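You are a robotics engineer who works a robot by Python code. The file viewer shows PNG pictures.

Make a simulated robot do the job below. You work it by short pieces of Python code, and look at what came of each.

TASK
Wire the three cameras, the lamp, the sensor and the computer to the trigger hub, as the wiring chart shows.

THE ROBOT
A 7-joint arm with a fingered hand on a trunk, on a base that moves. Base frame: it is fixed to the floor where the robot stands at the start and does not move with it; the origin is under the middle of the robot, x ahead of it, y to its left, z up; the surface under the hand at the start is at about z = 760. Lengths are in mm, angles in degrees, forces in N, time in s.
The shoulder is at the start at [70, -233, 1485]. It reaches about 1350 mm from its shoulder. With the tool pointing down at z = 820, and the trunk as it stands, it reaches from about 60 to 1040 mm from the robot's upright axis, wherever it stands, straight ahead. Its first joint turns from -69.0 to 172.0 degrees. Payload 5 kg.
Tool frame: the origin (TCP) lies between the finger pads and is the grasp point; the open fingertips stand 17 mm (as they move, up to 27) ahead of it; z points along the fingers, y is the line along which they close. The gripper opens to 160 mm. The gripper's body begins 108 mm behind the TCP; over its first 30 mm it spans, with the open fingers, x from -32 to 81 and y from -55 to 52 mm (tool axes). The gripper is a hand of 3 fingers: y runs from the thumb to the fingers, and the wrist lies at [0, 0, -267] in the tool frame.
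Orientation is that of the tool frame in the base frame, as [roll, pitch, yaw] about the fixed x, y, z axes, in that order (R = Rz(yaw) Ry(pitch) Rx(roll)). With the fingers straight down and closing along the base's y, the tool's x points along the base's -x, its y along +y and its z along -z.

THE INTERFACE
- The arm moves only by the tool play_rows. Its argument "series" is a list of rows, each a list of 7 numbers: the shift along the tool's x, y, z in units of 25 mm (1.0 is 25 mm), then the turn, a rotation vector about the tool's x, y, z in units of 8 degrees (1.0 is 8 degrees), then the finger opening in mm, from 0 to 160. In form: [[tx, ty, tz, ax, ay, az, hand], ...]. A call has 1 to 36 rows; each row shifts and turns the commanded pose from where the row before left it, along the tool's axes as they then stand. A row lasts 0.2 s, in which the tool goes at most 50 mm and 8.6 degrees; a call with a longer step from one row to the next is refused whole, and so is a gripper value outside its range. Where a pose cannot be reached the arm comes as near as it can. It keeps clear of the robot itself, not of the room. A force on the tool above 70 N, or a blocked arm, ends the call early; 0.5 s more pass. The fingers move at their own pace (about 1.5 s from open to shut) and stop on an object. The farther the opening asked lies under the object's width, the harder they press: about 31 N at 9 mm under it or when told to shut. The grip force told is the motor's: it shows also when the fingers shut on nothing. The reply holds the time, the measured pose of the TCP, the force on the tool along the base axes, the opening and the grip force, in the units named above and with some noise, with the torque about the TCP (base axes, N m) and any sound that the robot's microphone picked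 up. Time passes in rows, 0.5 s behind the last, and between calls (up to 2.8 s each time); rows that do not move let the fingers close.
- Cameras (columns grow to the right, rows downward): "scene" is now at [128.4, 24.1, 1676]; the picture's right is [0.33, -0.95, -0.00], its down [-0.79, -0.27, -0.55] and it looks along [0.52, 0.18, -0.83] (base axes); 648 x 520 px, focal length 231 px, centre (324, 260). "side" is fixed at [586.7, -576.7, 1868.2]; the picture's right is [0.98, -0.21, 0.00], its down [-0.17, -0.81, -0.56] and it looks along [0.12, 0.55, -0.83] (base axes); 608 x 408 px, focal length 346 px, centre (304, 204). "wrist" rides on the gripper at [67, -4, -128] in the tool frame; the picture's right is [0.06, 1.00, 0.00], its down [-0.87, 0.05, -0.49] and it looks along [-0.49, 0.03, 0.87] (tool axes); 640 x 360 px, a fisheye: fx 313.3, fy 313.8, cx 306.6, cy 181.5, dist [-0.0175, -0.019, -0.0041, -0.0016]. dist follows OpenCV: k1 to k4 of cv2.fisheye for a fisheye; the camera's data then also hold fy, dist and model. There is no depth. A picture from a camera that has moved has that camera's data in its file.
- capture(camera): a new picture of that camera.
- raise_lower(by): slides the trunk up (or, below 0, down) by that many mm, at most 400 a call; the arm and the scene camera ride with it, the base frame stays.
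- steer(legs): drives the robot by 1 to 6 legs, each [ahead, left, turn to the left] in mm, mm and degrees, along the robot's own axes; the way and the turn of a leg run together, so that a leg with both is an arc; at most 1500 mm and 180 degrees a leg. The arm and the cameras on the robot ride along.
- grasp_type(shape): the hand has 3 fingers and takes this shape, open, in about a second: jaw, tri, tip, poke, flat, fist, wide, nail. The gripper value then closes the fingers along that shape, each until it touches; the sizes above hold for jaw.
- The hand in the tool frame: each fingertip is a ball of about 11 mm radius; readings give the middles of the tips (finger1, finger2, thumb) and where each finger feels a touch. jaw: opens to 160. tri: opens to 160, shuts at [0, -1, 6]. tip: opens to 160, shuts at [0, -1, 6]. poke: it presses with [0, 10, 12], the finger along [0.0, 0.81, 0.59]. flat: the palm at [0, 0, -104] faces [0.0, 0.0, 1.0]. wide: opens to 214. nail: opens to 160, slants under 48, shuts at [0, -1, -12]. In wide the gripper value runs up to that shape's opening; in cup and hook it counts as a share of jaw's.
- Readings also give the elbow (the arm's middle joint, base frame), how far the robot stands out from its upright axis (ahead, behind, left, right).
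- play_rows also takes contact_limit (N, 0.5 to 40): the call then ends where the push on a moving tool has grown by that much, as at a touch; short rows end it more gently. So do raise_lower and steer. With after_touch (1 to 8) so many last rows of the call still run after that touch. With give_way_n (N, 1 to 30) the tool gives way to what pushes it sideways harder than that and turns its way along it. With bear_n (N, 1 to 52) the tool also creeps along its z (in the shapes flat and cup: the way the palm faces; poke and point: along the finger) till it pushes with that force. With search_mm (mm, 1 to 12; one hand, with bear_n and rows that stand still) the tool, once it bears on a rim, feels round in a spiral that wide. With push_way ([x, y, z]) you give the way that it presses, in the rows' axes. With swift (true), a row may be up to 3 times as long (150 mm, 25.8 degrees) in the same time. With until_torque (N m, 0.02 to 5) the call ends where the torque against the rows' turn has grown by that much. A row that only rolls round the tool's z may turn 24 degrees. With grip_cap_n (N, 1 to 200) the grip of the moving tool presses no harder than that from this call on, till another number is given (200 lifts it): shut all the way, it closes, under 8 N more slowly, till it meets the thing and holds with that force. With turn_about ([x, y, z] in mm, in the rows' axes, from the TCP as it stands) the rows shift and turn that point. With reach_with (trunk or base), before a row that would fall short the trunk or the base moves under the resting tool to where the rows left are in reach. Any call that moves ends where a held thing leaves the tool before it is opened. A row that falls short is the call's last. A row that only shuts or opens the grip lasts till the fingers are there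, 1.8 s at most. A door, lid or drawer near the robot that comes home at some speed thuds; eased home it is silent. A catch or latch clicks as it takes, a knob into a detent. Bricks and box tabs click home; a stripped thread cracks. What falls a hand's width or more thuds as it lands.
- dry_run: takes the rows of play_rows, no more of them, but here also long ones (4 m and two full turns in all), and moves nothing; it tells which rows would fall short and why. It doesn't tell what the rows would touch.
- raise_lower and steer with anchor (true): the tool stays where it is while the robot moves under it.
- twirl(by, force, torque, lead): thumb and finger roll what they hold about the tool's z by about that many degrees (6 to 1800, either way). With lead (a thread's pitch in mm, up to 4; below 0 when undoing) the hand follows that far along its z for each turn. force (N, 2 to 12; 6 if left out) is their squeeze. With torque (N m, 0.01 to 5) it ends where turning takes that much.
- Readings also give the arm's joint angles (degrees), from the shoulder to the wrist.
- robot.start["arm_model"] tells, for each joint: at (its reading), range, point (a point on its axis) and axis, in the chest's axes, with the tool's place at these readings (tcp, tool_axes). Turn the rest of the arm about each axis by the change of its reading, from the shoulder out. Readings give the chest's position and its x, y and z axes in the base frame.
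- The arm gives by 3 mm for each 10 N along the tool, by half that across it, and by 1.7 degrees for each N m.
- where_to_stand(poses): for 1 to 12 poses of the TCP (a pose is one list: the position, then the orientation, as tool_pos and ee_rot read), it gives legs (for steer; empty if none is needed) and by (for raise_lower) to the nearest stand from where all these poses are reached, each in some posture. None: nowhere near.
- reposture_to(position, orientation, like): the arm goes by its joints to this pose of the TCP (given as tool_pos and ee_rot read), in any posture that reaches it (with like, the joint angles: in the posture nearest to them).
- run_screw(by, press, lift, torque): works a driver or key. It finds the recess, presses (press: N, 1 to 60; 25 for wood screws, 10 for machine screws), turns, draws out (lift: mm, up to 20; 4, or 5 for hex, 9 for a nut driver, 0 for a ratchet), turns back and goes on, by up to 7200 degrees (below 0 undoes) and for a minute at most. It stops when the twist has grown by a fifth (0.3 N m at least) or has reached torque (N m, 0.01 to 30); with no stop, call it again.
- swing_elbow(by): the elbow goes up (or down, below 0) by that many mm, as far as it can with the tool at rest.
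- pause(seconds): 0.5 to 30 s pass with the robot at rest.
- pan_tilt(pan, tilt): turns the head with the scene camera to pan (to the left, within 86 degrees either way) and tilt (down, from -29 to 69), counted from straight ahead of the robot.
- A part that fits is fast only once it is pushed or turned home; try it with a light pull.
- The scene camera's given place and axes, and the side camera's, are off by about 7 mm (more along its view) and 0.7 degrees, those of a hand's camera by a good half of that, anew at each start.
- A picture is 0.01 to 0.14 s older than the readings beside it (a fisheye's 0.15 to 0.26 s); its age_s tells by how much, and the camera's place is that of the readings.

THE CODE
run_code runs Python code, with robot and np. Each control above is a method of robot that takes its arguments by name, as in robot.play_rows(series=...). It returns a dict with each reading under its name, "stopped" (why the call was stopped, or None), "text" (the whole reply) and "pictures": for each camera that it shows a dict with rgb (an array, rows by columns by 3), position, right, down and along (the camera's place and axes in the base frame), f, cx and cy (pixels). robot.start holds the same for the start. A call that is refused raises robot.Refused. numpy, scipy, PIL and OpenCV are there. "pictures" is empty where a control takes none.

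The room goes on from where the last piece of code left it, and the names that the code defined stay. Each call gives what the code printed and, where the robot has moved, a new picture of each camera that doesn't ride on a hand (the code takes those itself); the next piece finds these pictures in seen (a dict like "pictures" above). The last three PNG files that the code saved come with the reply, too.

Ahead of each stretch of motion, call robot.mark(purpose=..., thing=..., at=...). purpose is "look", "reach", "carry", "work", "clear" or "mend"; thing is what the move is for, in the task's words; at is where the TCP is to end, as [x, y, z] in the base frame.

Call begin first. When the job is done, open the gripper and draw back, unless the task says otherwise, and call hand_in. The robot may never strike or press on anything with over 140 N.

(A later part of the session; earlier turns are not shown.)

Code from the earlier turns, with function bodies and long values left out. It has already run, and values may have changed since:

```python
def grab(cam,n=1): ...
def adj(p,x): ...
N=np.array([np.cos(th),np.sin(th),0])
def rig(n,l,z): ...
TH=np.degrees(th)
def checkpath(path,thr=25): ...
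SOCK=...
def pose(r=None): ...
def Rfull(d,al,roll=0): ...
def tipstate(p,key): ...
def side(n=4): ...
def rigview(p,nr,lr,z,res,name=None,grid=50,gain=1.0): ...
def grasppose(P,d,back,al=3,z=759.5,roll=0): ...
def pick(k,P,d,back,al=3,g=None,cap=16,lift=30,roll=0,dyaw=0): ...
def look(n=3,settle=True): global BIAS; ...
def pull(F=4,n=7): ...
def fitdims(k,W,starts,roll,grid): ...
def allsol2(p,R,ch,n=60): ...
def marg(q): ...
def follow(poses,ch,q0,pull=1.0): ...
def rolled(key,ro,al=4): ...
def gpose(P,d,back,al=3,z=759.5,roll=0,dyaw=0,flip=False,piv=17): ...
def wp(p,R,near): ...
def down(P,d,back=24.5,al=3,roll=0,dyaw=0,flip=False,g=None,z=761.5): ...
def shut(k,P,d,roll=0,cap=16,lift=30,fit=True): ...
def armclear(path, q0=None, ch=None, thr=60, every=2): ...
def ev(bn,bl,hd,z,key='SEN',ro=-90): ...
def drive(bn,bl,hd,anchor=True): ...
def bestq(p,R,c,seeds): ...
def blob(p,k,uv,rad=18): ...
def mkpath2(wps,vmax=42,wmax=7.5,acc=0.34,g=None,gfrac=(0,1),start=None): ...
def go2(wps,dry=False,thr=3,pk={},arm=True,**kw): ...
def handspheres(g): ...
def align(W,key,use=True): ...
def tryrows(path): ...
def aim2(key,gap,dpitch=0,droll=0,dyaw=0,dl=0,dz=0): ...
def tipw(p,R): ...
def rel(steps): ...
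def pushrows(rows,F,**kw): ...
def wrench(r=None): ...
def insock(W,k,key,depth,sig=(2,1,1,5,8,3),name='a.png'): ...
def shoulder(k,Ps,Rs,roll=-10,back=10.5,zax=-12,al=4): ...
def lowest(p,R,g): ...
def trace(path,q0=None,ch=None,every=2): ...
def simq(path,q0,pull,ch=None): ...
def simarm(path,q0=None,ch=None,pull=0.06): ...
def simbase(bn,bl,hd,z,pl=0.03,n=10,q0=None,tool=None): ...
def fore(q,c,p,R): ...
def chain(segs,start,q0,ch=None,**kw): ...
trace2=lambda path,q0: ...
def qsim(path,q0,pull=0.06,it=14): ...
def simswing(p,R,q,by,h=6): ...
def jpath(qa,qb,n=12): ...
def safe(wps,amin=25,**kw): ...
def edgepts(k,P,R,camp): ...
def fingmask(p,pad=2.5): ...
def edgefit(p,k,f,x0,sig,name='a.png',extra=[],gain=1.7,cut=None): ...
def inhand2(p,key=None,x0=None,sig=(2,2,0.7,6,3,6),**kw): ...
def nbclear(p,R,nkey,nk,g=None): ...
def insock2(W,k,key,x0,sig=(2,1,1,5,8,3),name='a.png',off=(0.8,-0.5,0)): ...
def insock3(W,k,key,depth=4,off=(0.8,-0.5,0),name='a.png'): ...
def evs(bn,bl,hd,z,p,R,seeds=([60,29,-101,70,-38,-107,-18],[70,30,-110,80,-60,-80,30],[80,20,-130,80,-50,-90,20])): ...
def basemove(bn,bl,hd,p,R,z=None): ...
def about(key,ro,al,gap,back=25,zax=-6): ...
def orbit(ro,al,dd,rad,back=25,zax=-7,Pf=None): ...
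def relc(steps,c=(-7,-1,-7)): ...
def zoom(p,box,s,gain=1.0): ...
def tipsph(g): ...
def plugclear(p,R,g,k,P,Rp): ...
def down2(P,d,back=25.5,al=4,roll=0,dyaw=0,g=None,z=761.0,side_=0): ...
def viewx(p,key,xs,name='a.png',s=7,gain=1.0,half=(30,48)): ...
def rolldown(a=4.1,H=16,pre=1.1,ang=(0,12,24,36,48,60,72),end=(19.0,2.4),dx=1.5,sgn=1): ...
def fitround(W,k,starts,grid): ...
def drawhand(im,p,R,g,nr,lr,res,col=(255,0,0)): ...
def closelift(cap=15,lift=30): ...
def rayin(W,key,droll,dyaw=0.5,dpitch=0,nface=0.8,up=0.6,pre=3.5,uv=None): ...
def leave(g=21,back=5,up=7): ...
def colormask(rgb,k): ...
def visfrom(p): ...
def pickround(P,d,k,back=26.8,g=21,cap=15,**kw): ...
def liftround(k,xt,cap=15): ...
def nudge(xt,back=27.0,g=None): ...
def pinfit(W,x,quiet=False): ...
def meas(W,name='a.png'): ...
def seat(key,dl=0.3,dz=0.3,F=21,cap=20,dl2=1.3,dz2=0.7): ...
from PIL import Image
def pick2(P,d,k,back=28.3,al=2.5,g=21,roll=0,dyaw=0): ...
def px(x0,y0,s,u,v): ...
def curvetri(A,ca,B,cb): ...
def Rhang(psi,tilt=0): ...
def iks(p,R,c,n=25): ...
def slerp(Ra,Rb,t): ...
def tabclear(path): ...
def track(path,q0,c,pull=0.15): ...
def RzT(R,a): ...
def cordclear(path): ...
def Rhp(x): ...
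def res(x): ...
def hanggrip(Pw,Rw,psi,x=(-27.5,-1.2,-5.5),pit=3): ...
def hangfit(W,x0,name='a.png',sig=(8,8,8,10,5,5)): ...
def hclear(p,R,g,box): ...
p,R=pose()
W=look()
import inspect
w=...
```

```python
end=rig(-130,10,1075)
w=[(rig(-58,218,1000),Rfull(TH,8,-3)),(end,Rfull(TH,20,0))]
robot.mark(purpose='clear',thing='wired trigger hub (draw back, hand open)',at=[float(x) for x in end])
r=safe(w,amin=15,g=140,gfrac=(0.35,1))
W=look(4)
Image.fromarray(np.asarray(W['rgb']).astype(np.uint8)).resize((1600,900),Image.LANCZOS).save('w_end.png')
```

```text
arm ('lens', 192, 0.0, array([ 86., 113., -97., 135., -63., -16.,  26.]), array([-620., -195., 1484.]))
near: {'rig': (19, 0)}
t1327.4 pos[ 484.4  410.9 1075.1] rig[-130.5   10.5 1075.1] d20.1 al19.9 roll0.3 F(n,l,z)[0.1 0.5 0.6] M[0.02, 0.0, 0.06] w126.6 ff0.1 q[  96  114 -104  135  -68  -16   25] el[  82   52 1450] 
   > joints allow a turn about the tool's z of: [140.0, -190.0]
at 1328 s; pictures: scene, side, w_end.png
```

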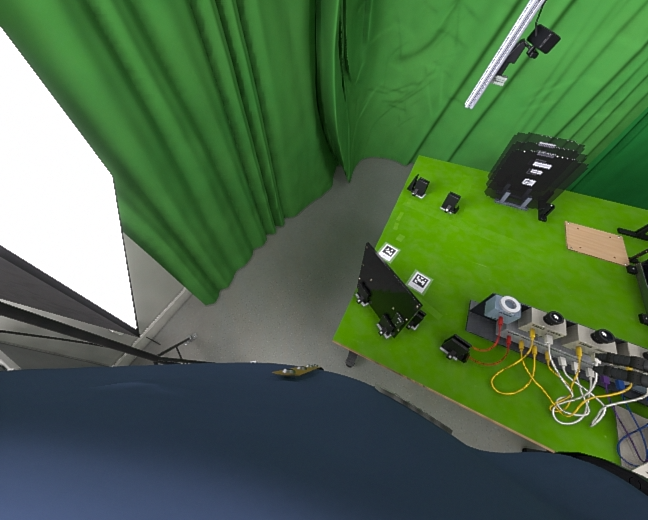

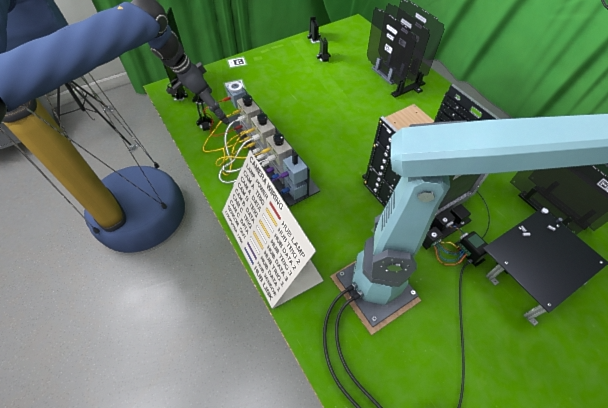

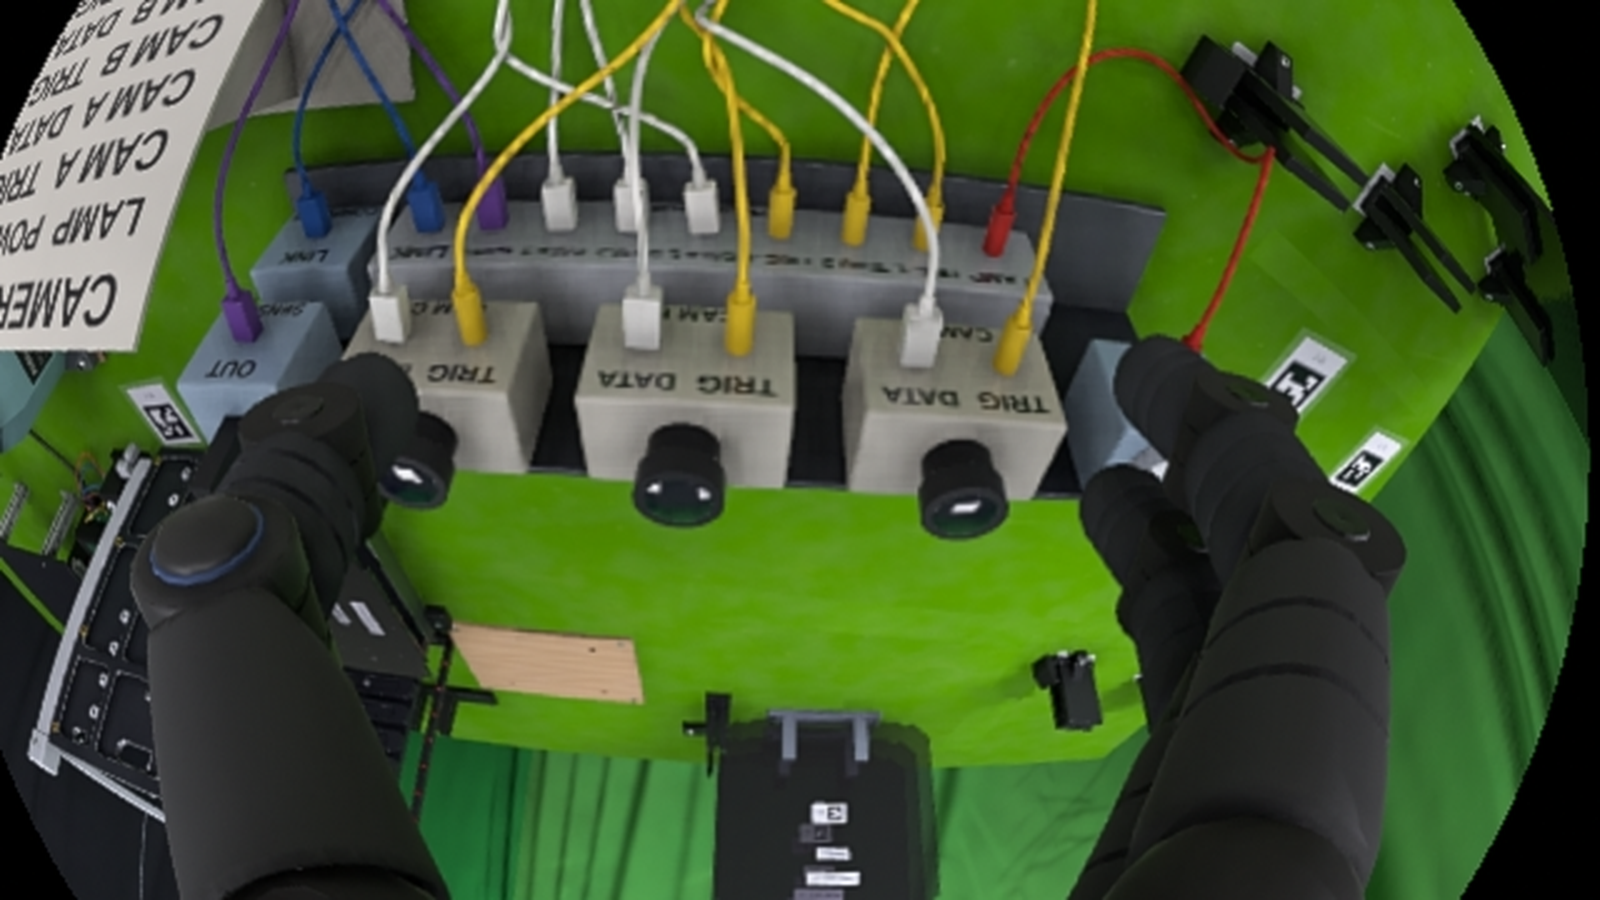

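```python
W=look(10)
im=Image.fromarray(np.asarray(W['rgb']).astype(np.uint8)).rotate(180)
im.crop((640-500,360-175,640-70,360-40)).resize((430*4,135*4),Image.LANCZOS).save('a.png')
S=side(6)
s0=robot.start['pictures']['side']['rgb']
s1=np.asarray(S['rgb']).astype(np.uint8) if isinstance(S,dict) else np.asarray(S).astype(np.uint8)
both=np.concatenate([s0[:330,120:420],s1[:330,120:420]],1)
Image.fromarray(both).resize((1800,990),Image.LANCZOS).save('b.png')
sc=grab('scene',6)
Image.fromarray(np.asarray(sc['rgb']).astype(np.uint8)).crop((420,270,648,460)).resize((228*6,190*6),Image.LANCZOS).save('c.png')
```

```text
at 1329 s; pictures: scene, side, a.png, b.png, c.png
```

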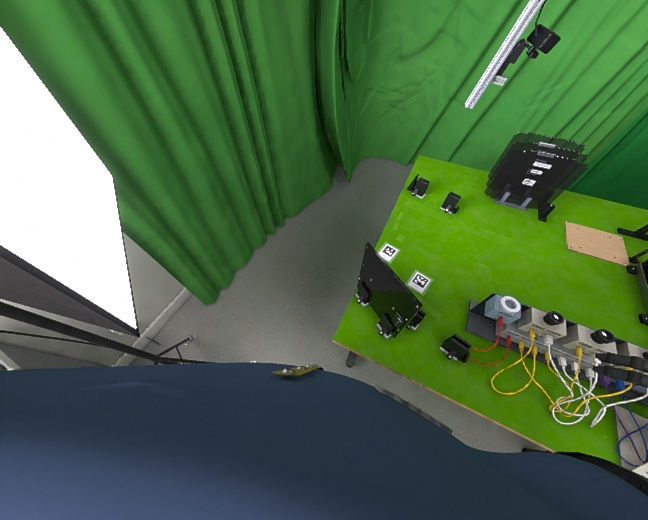

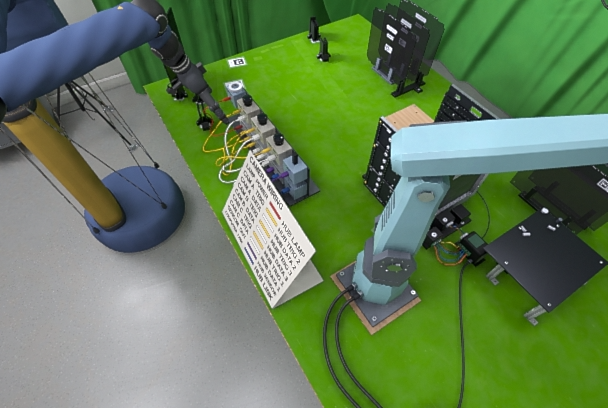

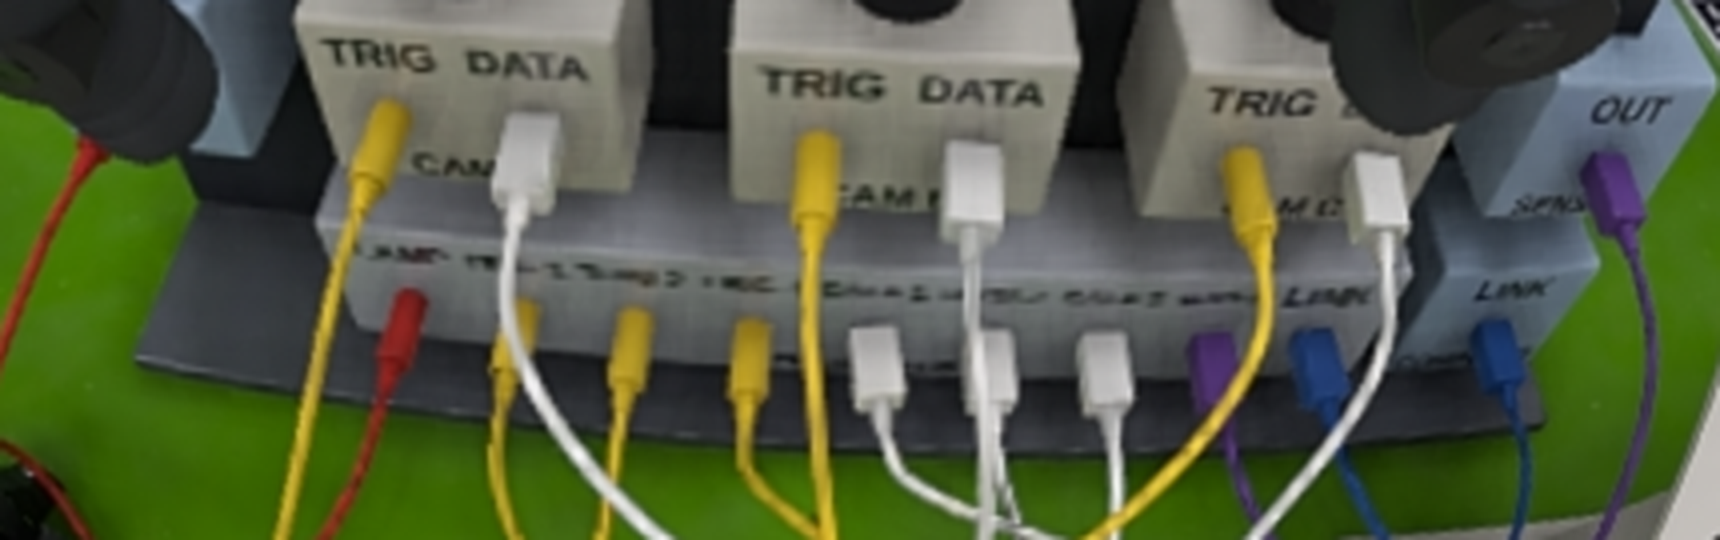

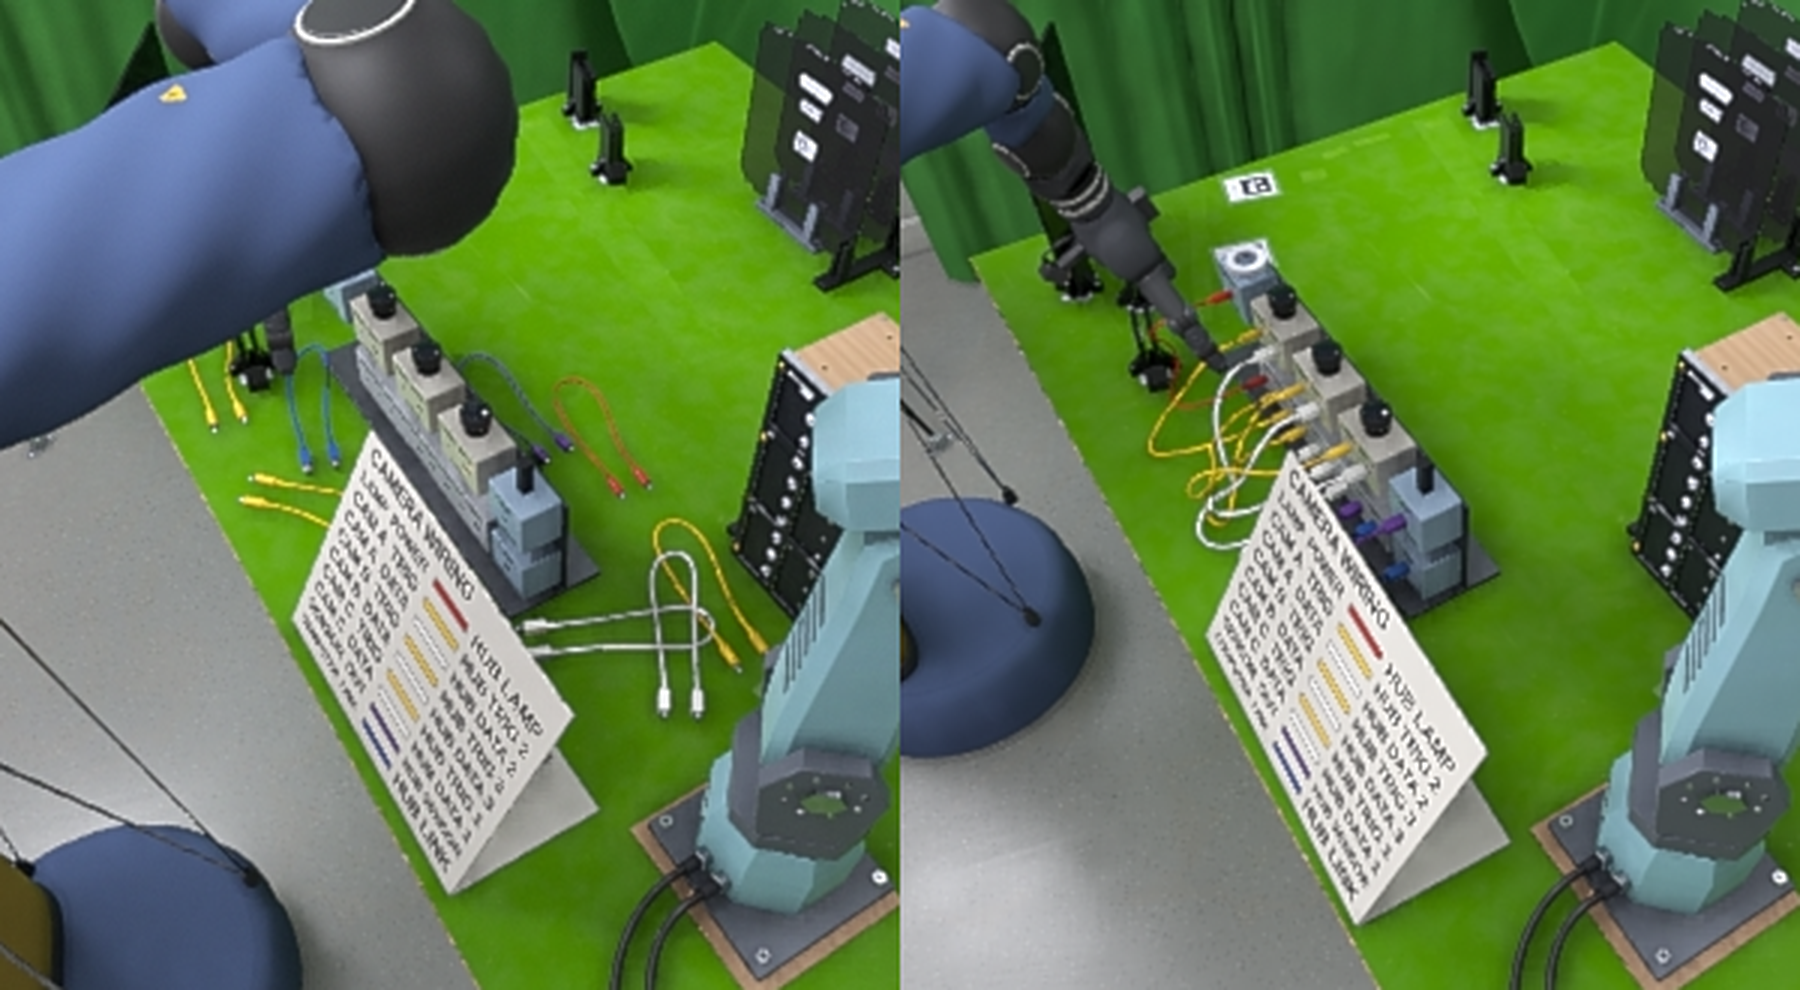

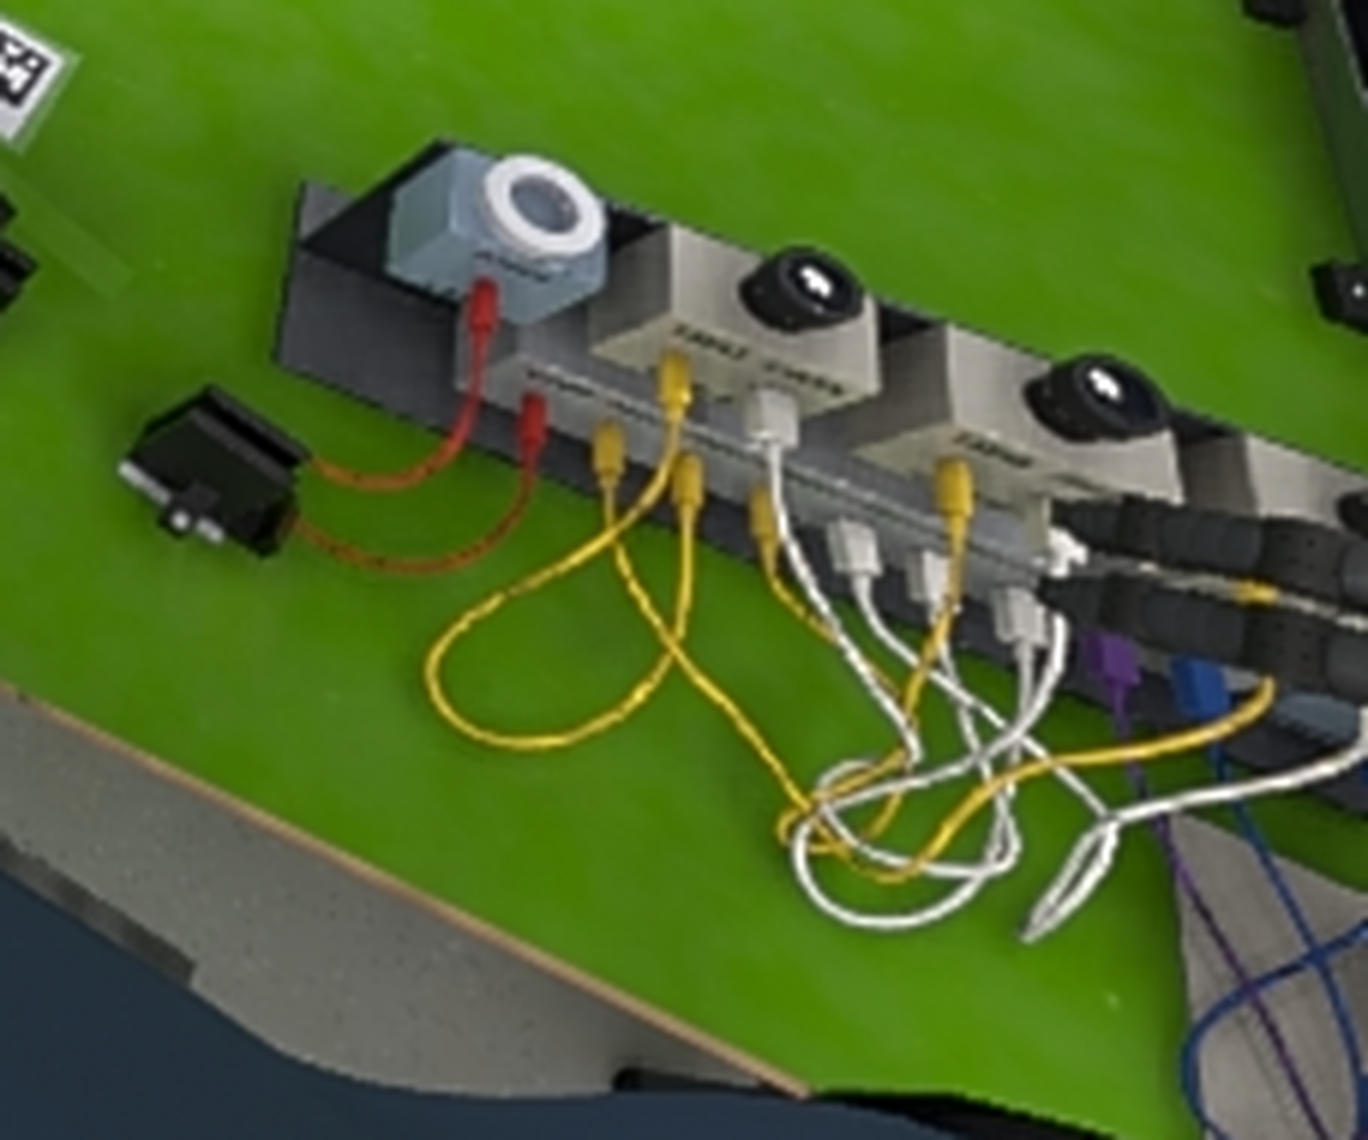

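Request:
hand_in()

```text
Handed in.
```

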